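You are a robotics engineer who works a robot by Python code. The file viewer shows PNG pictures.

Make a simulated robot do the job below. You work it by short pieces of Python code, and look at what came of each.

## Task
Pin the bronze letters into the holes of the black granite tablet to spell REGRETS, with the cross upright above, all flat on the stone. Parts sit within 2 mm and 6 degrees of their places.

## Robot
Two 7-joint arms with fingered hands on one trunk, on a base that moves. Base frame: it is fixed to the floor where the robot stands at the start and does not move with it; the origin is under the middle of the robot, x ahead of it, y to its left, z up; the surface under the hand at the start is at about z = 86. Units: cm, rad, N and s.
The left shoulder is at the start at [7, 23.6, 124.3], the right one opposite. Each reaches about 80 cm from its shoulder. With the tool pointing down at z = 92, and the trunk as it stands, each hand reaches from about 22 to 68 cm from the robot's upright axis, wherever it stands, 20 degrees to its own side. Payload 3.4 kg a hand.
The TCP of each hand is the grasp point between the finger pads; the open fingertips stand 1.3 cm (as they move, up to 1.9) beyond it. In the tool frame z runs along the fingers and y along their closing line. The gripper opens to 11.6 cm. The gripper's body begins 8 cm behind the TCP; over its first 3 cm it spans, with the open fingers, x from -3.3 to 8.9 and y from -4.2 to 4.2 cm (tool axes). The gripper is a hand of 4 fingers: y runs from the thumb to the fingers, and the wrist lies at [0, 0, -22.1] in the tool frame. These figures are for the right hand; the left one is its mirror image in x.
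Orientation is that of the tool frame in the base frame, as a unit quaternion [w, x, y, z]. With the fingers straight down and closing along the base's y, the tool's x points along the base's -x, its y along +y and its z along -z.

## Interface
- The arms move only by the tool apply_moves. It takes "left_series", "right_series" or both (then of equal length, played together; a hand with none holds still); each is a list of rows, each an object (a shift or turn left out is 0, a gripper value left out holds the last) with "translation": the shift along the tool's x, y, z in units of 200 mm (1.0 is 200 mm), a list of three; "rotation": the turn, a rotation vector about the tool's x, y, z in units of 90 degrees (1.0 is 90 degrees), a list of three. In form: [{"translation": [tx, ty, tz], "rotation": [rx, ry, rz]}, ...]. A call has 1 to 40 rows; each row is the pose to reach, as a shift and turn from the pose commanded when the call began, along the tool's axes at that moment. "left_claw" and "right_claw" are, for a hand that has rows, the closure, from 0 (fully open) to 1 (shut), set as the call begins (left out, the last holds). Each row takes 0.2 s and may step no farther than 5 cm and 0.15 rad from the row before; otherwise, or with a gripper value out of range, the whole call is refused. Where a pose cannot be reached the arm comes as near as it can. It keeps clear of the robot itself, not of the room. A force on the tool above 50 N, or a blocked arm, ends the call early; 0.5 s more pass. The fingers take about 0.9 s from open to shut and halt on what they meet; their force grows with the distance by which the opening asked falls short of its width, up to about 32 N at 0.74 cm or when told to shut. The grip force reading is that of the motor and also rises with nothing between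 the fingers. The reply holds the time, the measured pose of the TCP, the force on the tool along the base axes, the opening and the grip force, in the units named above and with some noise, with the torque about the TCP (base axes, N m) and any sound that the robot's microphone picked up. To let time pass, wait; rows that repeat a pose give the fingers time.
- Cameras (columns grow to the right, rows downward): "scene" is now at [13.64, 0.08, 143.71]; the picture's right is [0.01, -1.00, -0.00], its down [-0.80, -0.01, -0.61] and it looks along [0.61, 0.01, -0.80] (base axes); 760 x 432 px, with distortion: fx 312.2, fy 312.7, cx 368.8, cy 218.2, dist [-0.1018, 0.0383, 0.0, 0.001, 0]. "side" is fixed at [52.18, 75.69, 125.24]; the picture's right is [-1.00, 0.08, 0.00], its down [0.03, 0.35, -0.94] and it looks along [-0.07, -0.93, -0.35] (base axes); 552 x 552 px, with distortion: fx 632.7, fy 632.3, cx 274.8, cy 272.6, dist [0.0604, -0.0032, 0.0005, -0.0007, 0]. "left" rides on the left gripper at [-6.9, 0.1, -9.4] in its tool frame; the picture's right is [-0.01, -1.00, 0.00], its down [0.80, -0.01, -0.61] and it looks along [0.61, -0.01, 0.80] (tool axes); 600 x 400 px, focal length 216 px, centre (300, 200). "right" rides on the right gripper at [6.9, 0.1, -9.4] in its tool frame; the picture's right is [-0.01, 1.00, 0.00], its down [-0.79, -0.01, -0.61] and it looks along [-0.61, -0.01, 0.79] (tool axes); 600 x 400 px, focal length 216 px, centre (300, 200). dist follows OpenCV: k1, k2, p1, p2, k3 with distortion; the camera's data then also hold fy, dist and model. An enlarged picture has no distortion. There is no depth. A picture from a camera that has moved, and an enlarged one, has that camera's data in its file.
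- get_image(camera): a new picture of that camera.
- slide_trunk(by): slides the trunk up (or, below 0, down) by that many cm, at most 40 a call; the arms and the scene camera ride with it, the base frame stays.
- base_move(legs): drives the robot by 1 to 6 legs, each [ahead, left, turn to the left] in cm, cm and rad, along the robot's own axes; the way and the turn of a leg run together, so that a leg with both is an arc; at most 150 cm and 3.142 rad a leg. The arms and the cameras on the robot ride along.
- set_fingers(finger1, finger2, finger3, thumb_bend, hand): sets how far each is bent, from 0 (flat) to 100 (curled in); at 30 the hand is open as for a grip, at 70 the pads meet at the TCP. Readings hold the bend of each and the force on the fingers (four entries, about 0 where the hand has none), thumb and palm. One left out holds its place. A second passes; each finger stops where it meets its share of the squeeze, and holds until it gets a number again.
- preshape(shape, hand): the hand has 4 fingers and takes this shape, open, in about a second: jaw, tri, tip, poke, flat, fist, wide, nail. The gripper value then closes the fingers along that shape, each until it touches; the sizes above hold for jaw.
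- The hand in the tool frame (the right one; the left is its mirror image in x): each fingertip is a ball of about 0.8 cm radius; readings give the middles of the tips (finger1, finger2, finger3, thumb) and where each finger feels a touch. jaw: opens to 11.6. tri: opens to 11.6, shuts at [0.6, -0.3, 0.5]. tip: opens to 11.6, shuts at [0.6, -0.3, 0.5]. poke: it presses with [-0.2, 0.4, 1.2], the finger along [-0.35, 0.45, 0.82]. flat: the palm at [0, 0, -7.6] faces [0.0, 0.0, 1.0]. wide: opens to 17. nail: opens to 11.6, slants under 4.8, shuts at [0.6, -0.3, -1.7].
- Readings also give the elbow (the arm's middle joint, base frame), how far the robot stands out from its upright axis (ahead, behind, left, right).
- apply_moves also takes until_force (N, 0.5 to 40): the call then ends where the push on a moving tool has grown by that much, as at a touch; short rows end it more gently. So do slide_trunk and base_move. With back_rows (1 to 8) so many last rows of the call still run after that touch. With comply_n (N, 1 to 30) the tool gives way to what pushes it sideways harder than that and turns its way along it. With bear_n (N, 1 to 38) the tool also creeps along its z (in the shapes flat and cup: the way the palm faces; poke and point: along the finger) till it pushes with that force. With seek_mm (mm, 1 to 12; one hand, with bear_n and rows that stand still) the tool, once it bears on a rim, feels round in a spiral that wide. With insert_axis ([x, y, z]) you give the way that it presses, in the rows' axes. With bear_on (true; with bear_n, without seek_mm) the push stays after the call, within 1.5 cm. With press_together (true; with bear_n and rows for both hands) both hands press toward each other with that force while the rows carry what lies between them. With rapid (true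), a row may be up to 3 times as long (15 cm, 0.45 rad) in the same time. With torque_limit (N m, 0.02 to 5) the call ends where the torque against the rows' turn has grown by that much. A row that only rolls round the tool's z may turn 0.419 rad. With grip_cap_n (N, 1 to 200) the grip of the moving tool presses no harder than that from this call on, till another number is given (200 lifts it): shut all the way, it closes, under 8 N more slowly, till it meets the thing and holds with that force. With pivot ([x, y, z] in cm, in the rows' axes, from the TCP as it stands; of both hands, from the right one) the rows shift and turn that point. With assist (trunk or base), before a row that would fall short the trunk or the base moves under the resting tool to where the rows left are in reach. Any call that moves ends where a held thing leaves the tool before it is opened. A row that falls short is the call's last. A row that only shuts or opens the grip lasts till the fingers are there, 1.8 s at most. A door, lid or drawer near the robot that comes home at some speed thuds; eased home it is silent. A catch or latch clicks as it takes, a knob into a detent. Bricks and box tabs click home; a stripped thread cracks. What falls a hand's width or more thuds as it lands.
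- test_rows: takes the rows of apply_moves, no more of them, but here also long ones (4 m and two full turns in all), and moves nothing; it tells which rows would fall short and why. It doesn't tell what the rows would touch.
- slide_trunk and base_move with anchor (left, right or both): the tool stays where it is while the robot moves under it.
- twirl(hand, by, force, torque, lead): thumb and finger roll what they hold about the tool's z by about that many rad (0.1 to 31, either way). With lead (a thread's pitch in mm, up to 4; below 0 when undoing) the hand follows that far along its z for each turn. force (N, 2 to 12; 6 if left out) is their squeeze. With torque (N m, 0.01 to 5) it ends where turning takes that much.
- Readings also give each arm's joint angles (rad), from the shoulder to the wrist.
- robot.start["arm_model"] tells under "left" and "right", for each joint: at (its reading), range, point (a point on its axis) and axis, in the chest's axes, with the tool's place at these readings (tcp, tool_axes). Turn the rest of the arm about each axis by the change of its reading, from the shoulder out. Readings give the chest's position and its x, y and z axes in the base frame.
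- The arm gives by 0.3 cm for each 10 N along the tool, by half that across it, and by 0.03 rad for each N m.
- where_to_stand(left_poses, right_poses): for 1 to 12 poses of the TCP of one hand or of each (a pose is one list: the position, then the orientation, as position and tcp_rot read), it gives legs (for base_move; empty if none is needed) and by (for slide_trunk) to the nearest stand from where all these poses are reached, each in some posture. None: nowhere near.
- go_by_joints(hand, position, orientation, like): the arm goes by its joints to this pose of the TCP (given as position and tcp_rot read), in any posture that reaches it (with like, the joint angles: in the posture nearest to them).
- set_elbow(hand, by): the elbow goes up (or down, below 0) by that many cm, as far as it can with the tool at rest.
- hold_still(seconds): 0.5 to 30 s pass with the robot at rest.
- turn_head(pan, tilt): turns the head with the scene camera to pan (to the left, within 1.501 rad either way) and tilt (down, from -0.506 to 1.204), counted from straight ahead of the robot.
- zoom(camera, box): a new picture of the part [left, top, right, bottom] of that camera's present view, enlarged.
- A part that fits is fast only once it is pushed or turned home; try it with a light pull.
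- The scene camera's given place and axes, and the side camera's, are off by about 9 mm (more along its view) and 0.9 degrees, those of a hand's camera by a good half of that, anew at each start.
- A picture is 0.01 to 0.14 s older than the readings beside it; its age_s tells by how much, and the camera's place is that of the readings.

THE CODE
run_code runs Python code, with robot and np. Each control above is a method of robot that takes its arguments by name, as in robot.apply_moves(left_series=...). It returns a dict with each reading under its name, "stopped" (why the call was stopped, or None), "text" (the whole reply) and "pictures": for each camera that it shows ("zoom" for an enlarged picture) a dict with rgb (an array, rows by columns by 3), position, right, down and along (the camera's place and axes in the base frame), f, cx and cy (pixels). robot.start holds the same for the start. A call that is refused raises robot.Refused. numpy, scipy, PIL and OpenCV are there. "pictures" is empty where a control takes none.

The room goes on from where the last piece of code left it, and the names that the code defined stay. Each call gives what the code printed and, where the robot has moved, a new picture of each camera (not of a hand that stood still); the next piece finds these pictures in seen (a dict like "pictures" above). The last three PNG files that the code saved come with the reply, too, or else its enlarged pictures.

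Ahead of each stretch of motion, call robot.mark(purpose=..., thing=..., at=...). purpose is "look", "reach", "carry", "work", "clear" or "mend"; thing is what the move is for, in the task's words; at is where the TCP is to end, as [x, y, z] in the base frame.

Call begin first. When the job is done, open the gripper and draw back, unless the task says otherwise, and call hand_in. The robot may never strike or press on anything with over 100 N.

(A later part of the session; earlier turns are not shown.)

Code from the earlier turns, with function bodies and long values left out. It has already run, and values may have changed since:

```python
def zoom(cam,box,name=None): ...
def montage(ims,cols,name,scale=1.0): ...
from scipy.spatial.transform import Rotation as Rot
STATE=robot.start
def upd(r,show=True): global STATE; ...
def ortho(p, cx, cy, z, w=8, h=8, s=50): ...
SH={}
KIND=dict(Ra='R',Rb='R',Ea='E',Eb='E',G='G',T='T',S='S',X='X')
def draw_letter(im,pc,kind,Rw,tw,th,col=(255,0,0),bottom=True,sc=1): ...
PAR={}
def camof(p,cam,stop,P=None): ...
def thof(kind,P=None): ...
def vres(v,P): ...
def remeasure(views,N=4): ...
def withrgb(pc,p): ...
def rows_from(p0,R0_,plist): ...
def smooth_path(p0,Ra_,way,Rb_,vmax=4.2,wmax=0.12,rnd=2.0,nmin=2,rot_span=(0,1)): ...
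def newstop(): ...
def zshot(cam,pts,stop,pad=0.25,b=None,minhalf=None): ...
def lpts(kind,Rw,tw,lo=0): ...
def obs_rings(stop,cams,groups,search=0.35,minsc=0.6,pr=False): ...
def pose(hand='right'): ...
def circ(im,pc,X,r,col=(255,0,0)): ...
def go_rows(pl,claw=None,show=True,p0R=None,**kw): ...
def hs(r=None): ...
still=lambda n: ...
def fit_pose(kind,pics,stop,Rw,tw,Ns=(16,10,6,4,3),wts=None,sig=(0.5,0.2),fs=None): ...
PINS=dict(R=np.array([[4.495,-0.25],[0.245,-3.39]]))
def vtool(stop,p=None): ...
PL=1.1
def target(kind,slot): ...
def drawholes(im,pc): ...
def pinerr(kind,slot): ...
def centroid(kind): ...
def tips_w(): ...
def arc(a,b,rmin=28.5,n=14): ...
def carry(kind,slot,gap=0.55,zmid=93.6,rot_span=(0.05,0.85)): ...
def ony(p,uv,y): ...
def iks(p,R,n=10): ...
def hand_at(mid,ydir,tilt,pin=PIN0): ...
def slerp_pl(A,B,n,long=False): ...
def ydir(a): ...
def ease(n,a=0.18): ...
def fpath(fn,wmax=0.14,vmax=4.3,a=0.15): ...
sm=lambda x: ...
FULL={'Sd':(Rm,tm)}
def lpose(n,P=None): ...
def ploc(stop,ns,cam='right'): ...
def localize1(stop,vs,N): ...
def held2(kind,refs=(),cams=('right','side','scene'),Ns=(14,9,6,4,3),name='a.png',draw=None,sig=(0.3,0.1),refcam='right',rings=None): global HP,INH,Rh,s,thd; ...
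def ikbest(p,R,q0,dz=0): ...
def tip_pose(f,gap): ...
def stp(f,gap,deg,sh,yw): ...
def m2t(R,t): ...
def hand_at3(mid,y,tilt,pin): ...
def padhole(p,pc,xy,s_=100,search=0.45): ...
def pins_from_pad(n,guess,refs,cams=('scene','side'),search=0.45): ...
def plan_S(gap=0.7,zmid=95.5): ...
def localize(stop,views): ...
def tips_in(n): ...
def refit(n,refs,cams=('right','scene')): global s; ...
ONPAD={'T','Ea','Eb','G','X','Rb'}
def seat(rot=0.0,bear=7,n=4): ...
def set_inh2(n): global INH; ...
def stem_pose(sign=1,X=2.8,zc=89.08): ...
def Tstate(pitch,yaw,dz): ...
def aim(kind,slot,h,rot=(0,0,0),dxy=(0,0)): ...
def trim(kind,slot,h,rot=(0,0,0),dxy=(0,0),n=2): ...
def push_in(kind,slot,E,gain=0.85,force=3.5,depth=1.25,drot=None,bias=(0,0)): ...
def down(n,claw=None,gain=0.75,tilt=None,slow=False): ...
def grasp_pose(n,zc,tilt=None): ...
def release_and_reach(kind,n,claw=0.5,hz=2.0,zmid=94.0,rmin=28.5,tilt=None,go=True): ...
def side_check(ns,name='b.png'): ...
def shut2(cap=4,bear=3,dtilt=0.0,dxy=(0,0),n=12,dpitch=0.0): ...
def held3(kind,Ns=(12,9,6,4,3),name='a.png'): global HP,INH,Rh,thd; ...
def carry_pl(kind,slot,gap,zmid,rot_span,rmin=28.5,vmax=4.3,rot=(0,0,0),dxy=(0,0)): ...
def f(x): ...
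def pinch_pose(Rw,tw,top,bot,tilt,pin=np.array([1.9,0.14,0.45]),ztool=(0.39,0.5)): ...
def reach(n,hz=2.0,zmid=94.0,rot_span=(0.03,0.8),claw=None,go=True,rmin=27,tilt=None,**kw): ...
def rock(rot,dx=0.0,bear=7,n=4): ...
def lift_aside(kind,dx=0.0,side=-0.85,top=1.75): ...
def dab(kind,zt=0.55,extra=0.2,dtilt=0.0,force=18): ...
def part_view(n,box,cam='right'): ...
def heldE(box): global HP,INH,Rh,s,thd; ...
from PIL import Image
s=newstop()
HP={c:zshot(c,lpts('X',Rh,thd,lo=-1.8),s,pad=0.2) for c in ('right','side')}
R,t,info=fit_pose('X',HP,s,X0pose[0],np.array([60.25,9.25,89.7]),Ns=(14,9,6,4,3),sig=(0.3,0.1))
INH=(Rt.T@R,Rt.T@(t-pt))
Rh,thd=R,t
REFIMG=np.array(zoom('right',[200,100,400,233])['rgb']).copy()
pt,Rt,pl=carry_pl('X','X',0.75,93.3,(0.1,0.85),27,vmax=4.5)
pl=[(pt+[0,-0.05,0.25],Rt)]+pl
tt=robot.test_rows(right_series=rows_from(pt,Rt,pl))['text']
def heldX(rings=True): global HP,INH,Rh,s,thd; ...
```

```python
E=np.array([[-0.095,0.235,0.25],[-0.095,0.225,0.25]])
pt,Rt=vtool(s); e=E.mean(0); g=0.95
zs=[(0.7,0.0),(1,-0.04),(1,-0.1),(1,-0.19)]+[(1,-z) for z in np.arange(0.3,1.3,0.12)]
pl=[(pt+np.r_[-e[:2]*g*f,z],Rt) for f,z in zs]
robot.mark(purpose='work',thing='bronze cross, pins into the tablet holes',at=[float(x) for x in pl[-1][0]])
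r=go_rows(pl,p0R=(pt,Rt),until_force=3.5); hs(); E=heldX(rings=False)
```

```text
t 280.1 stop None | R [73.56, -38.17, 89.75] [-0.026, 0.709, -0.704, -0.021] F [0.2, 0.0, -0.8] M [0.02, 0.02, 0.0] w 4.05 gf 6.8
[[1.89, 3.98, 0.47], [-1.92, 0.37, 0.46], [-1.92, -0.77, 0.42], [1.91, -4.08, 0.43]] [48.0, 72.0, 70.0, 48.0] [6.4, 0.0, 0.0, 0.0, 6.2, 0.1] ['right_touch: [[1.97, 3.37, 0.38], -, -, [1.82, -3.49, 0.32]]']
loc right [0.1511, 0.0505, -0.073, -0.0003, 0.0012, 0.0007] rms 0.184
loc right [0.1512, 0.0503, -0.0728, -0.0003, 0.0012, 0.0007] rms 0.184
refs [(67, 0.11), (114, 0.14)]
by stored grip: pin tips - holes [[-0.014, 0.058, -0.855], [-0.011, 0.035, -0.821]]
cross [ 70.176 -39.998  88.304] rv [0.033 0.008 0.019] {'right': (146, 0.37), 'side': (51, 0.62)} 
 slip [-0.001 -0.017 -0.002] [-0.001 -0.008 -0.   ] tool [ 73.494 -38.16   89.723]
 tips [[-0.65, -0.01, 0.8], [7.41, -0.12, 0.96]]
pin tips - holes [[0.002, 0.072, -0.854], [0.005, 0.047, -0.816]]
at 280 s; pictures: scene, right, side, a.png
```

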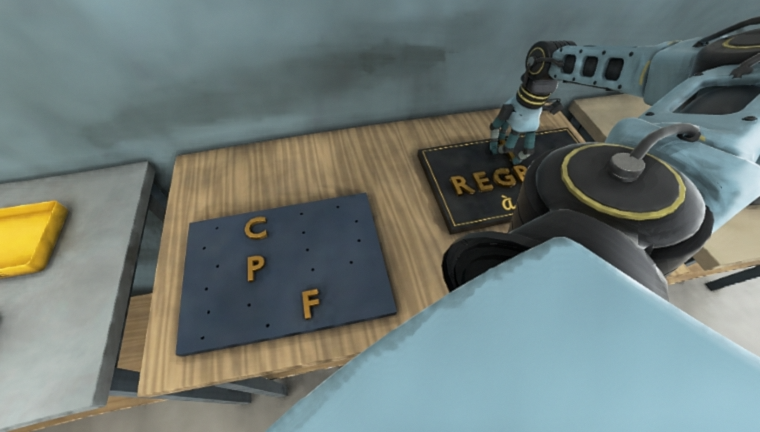

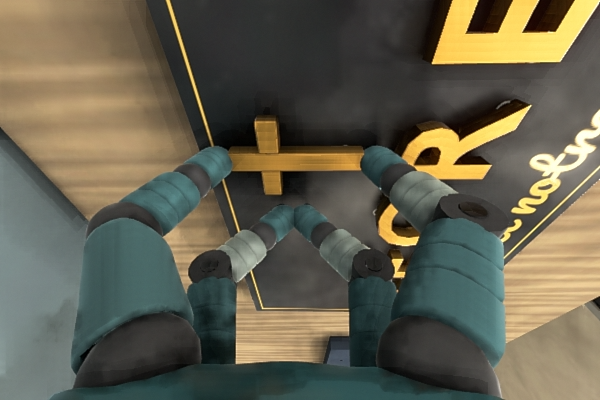

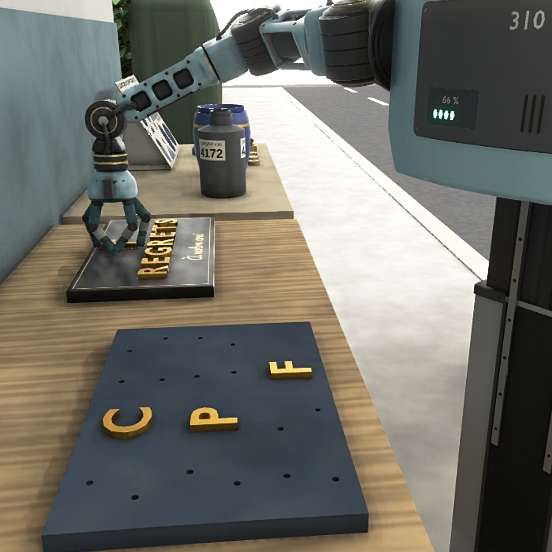

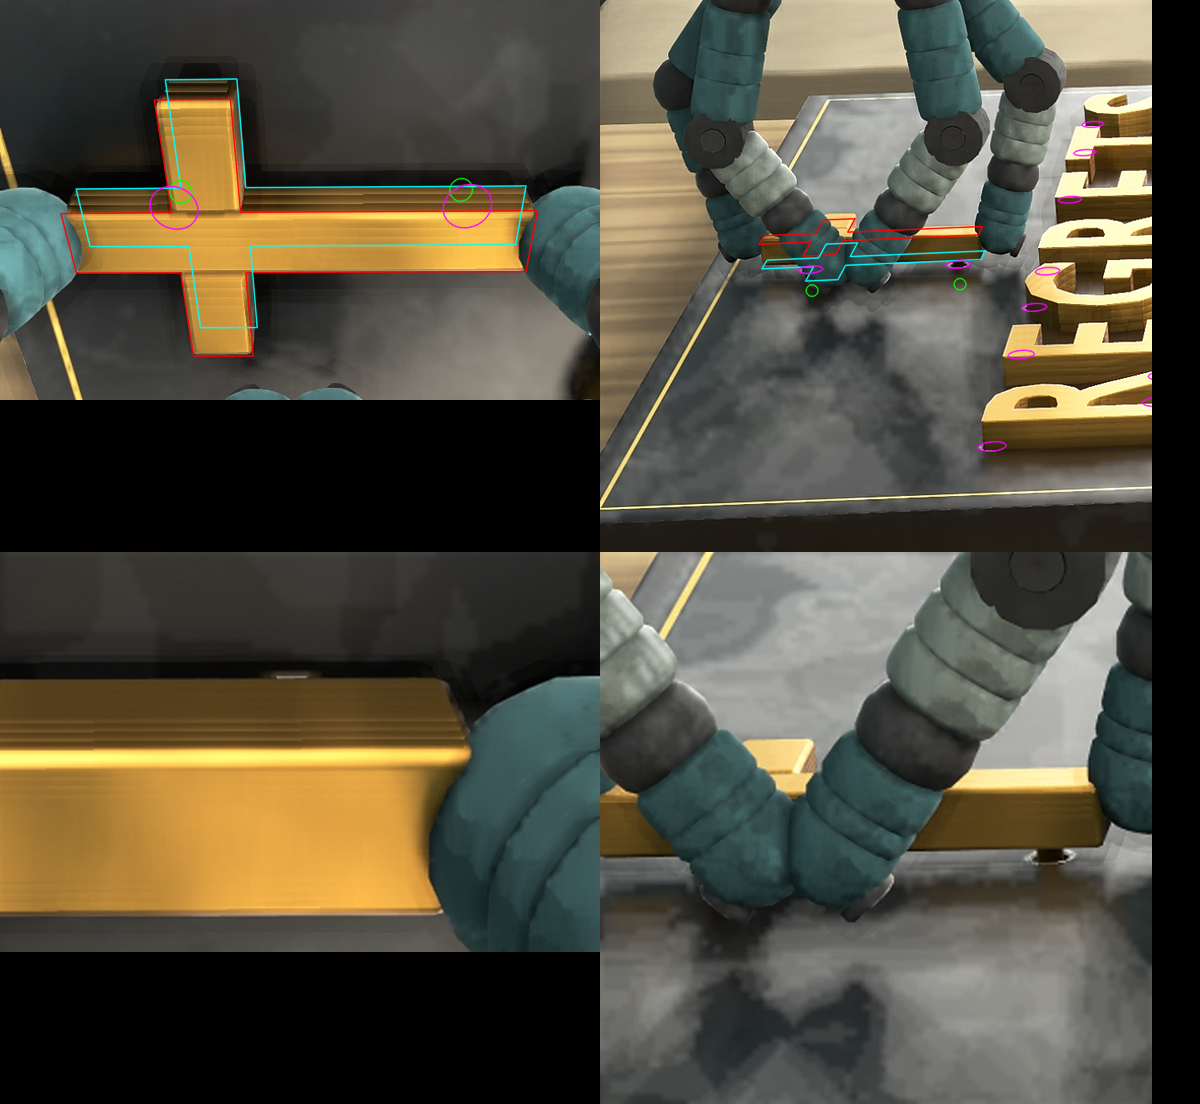

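```python
robot.mark(purpose='clear',thing='bronze cross',at=[float(x) for x in pose()[0]])
r=upd(robot.apply_moves(right_series=still(1),right_claw=0.39)); hs()
s=newstop(); vs=[part_view('E2',[400,0,590,120]),part_view('R2',[355,80,545,206])]
for N in (12,7): remeasure(vs,N); localize(s,vs)
Rg_,tg_=target('X','X'); HP={c:zshot(c,lpts('X',Rg_,tg_,lo=-0.5),s,pad=0.4) for c in ('right','side')}
R,t,info=fit_pose('X',HP,s,Rg_,tg_+[0,0,0.05])
print('off target',t-tg_,'rv',Rot.from_matrix(R@Rg_.T).as_rotvec(),info,'corner heights',((np.c_[SH['X'][0],0*SH['X'][0][:,0]]@R.T+t)[:,2]-PAR['zt',][0]).round(2))
ims=[]
for c in HP:
    im=np.array(HP[c]['rgb']).astype(np.uint8).copy(); pc=camof(HP[c],c,s)
    if c!='side': draw_letter(im,pc,'X',R,t,thof('X'))
    ims.append(im)
montage(ims,2,'a.png'); print(tips_w().round(2))
```

```text
t 281.9 stop None | R [73.49, -38.08, 89.7] [-0.026, 0.709, -0.704, -0.02] F [4.9, 2.0, 1.0] M [0.0, 0.04, 0.03] w 7.17 gf 0.1
[[1.94, 4.58, 0.49], [-1.89, 4.25, 0.53], [-1.87, -4.27, 0.57], [1.91, -4.42, 0.43]] [44.0, 46.0, 46.0, 46.0] [4.3, 0.1, 0.0, 0.0, 0.0, 0.0] ['right_touch: [[1.96, 5.42, 0.59], -, -, -]']
loc right [0.0013, -0.0313, 0.0084, 0.0003, -0.0004, 0.0002] rms 0.086
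loc right [0.0013, -0.0313, 0.0084, 0.0003, -0.0004, 0.0002] rms 0.086
off target [ 0.007 -0.011  0.024] rv [ 0.005  0.002 -0.003] {'right': (153, 0.26), 'side': (127, 0.41)} corner heights [0.02 0.03 0.03 0.02 0.03 0.02 0.01 0.   0.   0.01 0.01 0.01]
[[ 69.   -40.08  89.06]
 [ 69.3  -36.25  89.26]
 [ 77.82 -36.2   89.29]
 [ 78.   -39.98  89.2 ]]
at 282 s; pictures: scene, right, side, a.png
```

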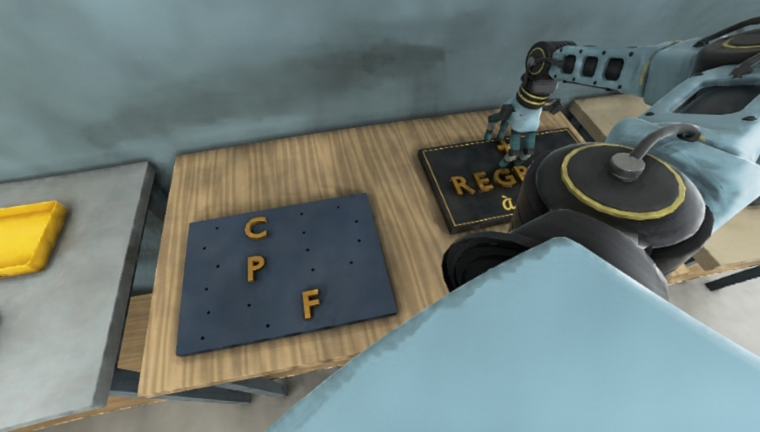

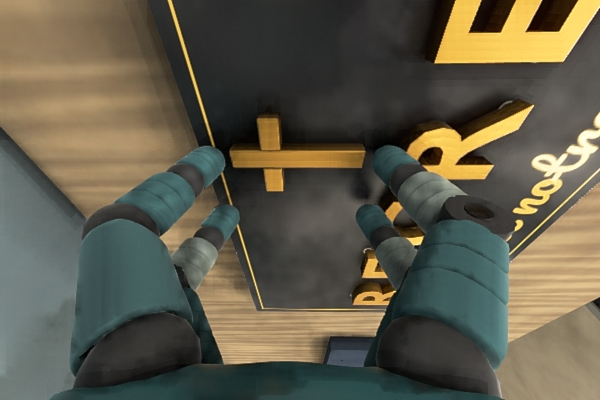

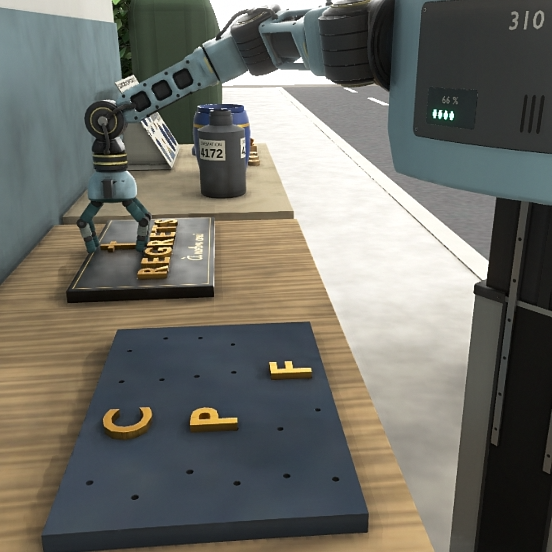

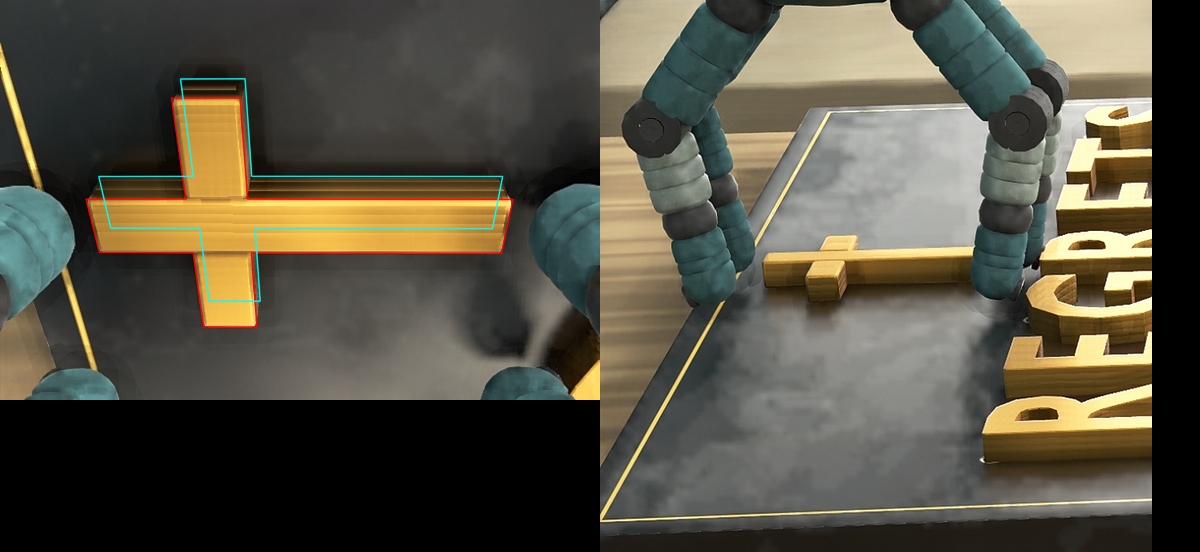

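```python
KIND['X1']='X'; FULL['X1']=(R,t)
pt,Rt=vtool(s); pe=np.array([57.,-52.,111.])
pl1=[(pt+d,Rt) for d in ([0.2,0,0.0],[0.28,0,0.1],[0.33,0,0.6],[0.35,0,1.8],[0.3,0,4.0])]
p1=pl1[-1][0]; pl2=smooth_path(p1,Rt,[p1+[-1,-1,4],pe],Rt,vmax=4.0,rnd=2.0)
tt=robot.test_rows(right_series=rows_from(pt,Rt,pl1+pl2))['text']; print(len(pl2),tt[:300])
if tt.startswith('every row'):
    robot.mark(purpose='clear',thing='bronze cross',at=[float(x) for x in pe])
    r=go_rows(pl1,p0R=(pt,Rt)); r=go_rows(pl2,p0R=(p1,Rt),claw=0.0); hs()
```

```text
11 every row is in reach
right fingertips at the last pose, as now bent (base frame): [[52.4, -53.9, 110.3], [52.7, -50.1, 110.5], [61.3, -50.0, 110.6], [61.4, -53.8, 110.5]]
t 283.5 stop None | R [73.76, -38.23, 93.63] [-0.026, 0.709, -0.704, -0.02] F [0.3, -0.4, 0.5] M [-0.02, 0.02, 0.01] w 7.12 gf 0.2
t 286.9 stop None | R [57.06, -51.97, 110.86] [-0.026, 0.709, -0.704, -0.02] F [0.4, 0.1, -0.7] M [0.0, -0.02, 0.0] w 11.61 gf 0.1
[[1.94, 6.63, 0.49], [-1.89, 6.62, 0.47], [-1.9, -6.64, 0.5], [1.89, -6.54, 0.49]] [30.0, 30.0, 30.0, 30.0] [0.0, 0.0, 0.1, 0.0, 0.0, 0.1] []
at 287 s; pictures: scene, right, side
```

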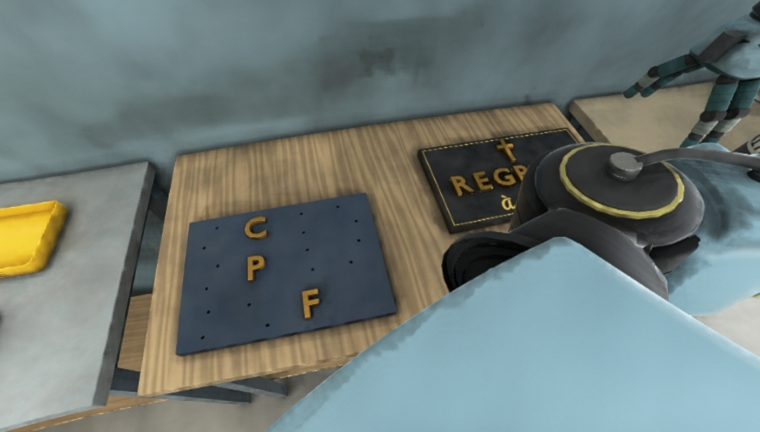

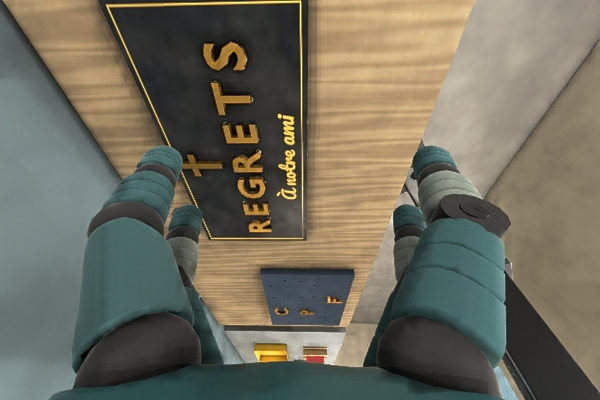

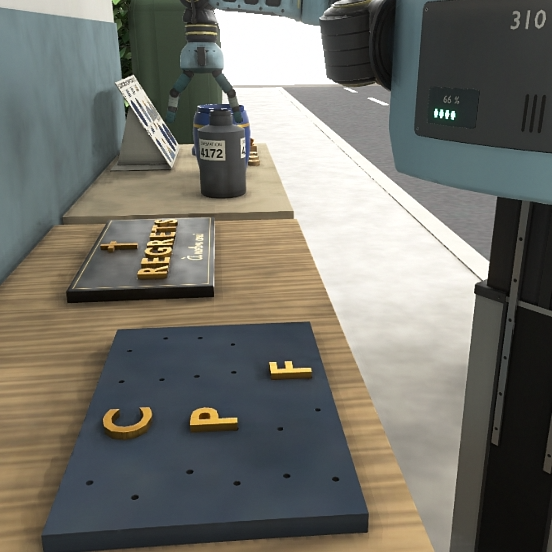

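```python
s=newstop(); names=[('R1','R','R1'),('E1','E','E1'),('G1','G','G'),('R2','R','R2'),('E2','E','E2'),('T1','T','T'),('S1','S','S'),('X1','X','X')]
ploc(s,['R1','G1','E2','T1','S1'])
ims=[]
for n,k,slot in names:
    Rg_,tg_=target(k,slot); HP={c:zshot(c,lpts(k,Rg_,tg_,lo=-0.3),s,pad=0.3) for c in ('right','side')}
    R,t,info=fit_pose(k,HP,s,Rg_,tg_,Ns=(8,6,4,3)); V=np.vstack(SH[k]); cen=np.r_[V.mean(0),0]
    h=(np.c_[V,0*V[:,0]]@R.T+t)[:,2]-PAR['zt',][0]
    print(n,'centre off',(R@cen+t-Rg_@cen-tg_).round(2),'rot deg',np.degrees(Rot.from_matrix(R@Rg_.T).as_rotvec()).round(1),'h',h.min().round(2),h.max().round(2),info)
    pc=camof(HP['side'],'side',s); ims.append(draw_letter(np.array(HP['side']['rgb']).astype(np.uint8).copy(),pc,k,Rg_,tg_,thof(k)))
montage(ims,4,'a.png')
a=np.array(zoom('right',[60,0,420,240])['rgb']).astype(np.uint8); b=np.array(zoom('side',[95,200,195,300])['rgb']).astype(np.uint8)
montage([np.ascontiguousarray(np.rot90(a,-1)),b],2,'b.png')
```

```text
ploc [ 0.026  0.046 -0.004 -0.     0.001 -0.001] [('R1', 153, 0.1), ('G1', 174, 0.12), ('E2', 186, 0.12), ('T1', 136, 0.12), ('S1', 98, 0.26)]
R1 centre off [-0.04  0.02 -0.01] rot deg [-0.2 -0.  -0. ] h -0.01 0.0 {'right': (152, 0.08), 'side': (119, 0.23)}
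E1 centre off [-0.04  0.02 -0.  ] rot deg [-0.3  0.   0.1] h -0.01 0.0 {'right': (172, 0.07), 'side': (101, 0.15)}
G1 centre off [-0.03  0.06 -0.  ] rot deg [-0.1 -0.1  0.1] h -0.01 0.0 {'right': (180, 0.1), 'side': (78, 0.19)}
R2 centre off [-0.02 -0.03 -0.01] rot deg [ 0.  0. -0.] h -0.01 -0.01 {'right': (151, 0.13), 'side': (38, 0.19)}
E2 centre off [-0.04 -0.05 -0.  ] rot deg [-0.1  0.   0.1] h -0.0 0.0 {'right': (192, 0.09), 'side': (74, 0.26)}
T1 centre off [ 0.03 -0.04 -0.01] rot deg [-0.2 -0.1 -0.1] h -0.02 0.0 {'right': (137, 0.1), 'side': (41, 0.06)}
S1 centre off [-0.04  0.03 -0.01] rot deg [ 0.1 -0.1 -0.4] h -0.02 -0.01 {'right': (95, 0.17), 'side': (10, 0.58)}
X1 centre off [-0.01 -0.04  0.02] rot deg [-0.1 -0.1 -0.4] h 0.01 0.03 {'right': (186, 0.21), 'side': (130, 0.27)}
at 287 s; pictures: b.png
```

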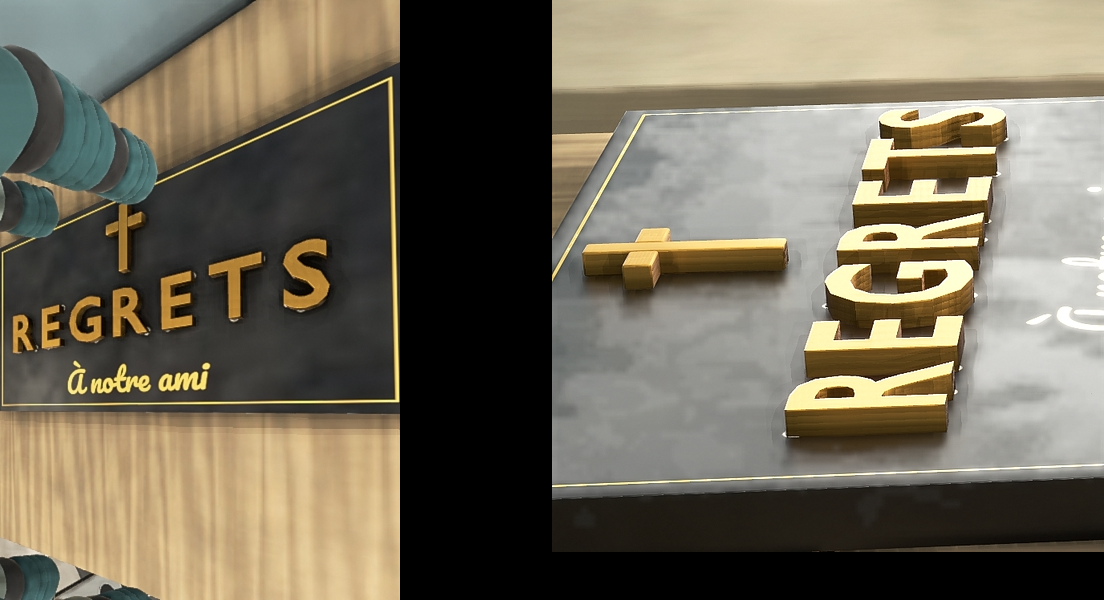

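```python
Rg_,tg_=target('S','S'); HP={'right':zshot('right',lpts('S',Rg_,tg_,lo=-0.3),s,pad=0.3)}
m=np.r_[PINS['S'].mean(0),0]; Rz=np.diag([-1.,-1,1]); ims=[]
for lab,(R0,t0) in dict(upright=(Rg_,tg_),turned=(Rg_@Rz,tg_+Rg_@m-Rg_@Rz@m)).items():
    R,t,info=fit_pose('S',HP,s,R0,t0,Ns=(12,8,6,4,4),sig=(0.3,0.002)); print(lab,info,(R@m+t-Rg_@m-tg_).round(2),np.degrees(Rot.from_matrix(R@R0.T).as_rotvec()).round(1))
    ims.append(draw_letter(np.array(HP['right']['rgb']).astype(np.uint8).copy(),camof(HP['right'],'right',s),'S',R,t,thof('S')))
p=dict(zoom('right',[100,10,400,250])); p['cam']='right'; pc=camof(p,'right',s)
o=ortho(withrgb(pc,p),68.0,-40.0,88.85,24,44,26)
ims.append(np.array(o).astype(np.uint8)); print(o.shape)
montage(ims,2,'a.png')
```

```text
upright {'right': (97, 0.15)} [-0.03  0.04 -0.05] [ 0.  -0.1 -0.3]
turned {'right': (75, 0.58)} [-0.02 -0.01  0.01] [ 0.1  0.1 -0.1]
(1144, 624, 3)
at 287 s; pictures: none, as the robot has not moved
```

```python
o=np.array(ortho(withrgb(pc,p),68.0,-40.0,88.85,44,24,26)).astype(np.uint8)
top=np.hstack(ims[:2]); W=max(top.shape[1],o.shape[1]); pad=lambda a:np.pad(a,((0,0),(0,W-a.shape[1]),(0,0)))
Image.fromarray(np.vstack([pad(top),pad(o)])).save('final.png')
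```

```text
at 287 s; pictures: final.png
```

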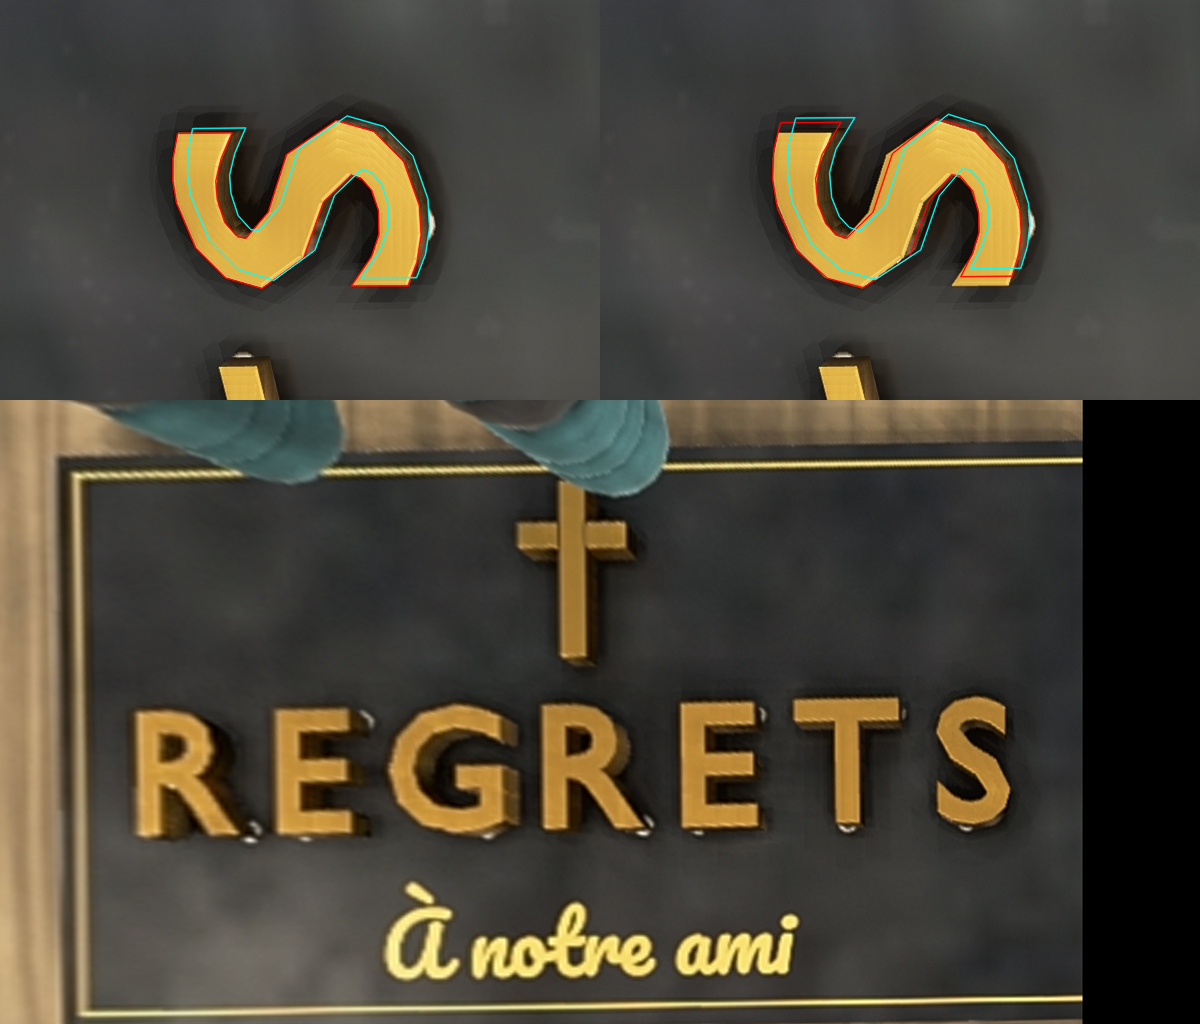

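Request:
hand_in()

```text
Handed in.
```

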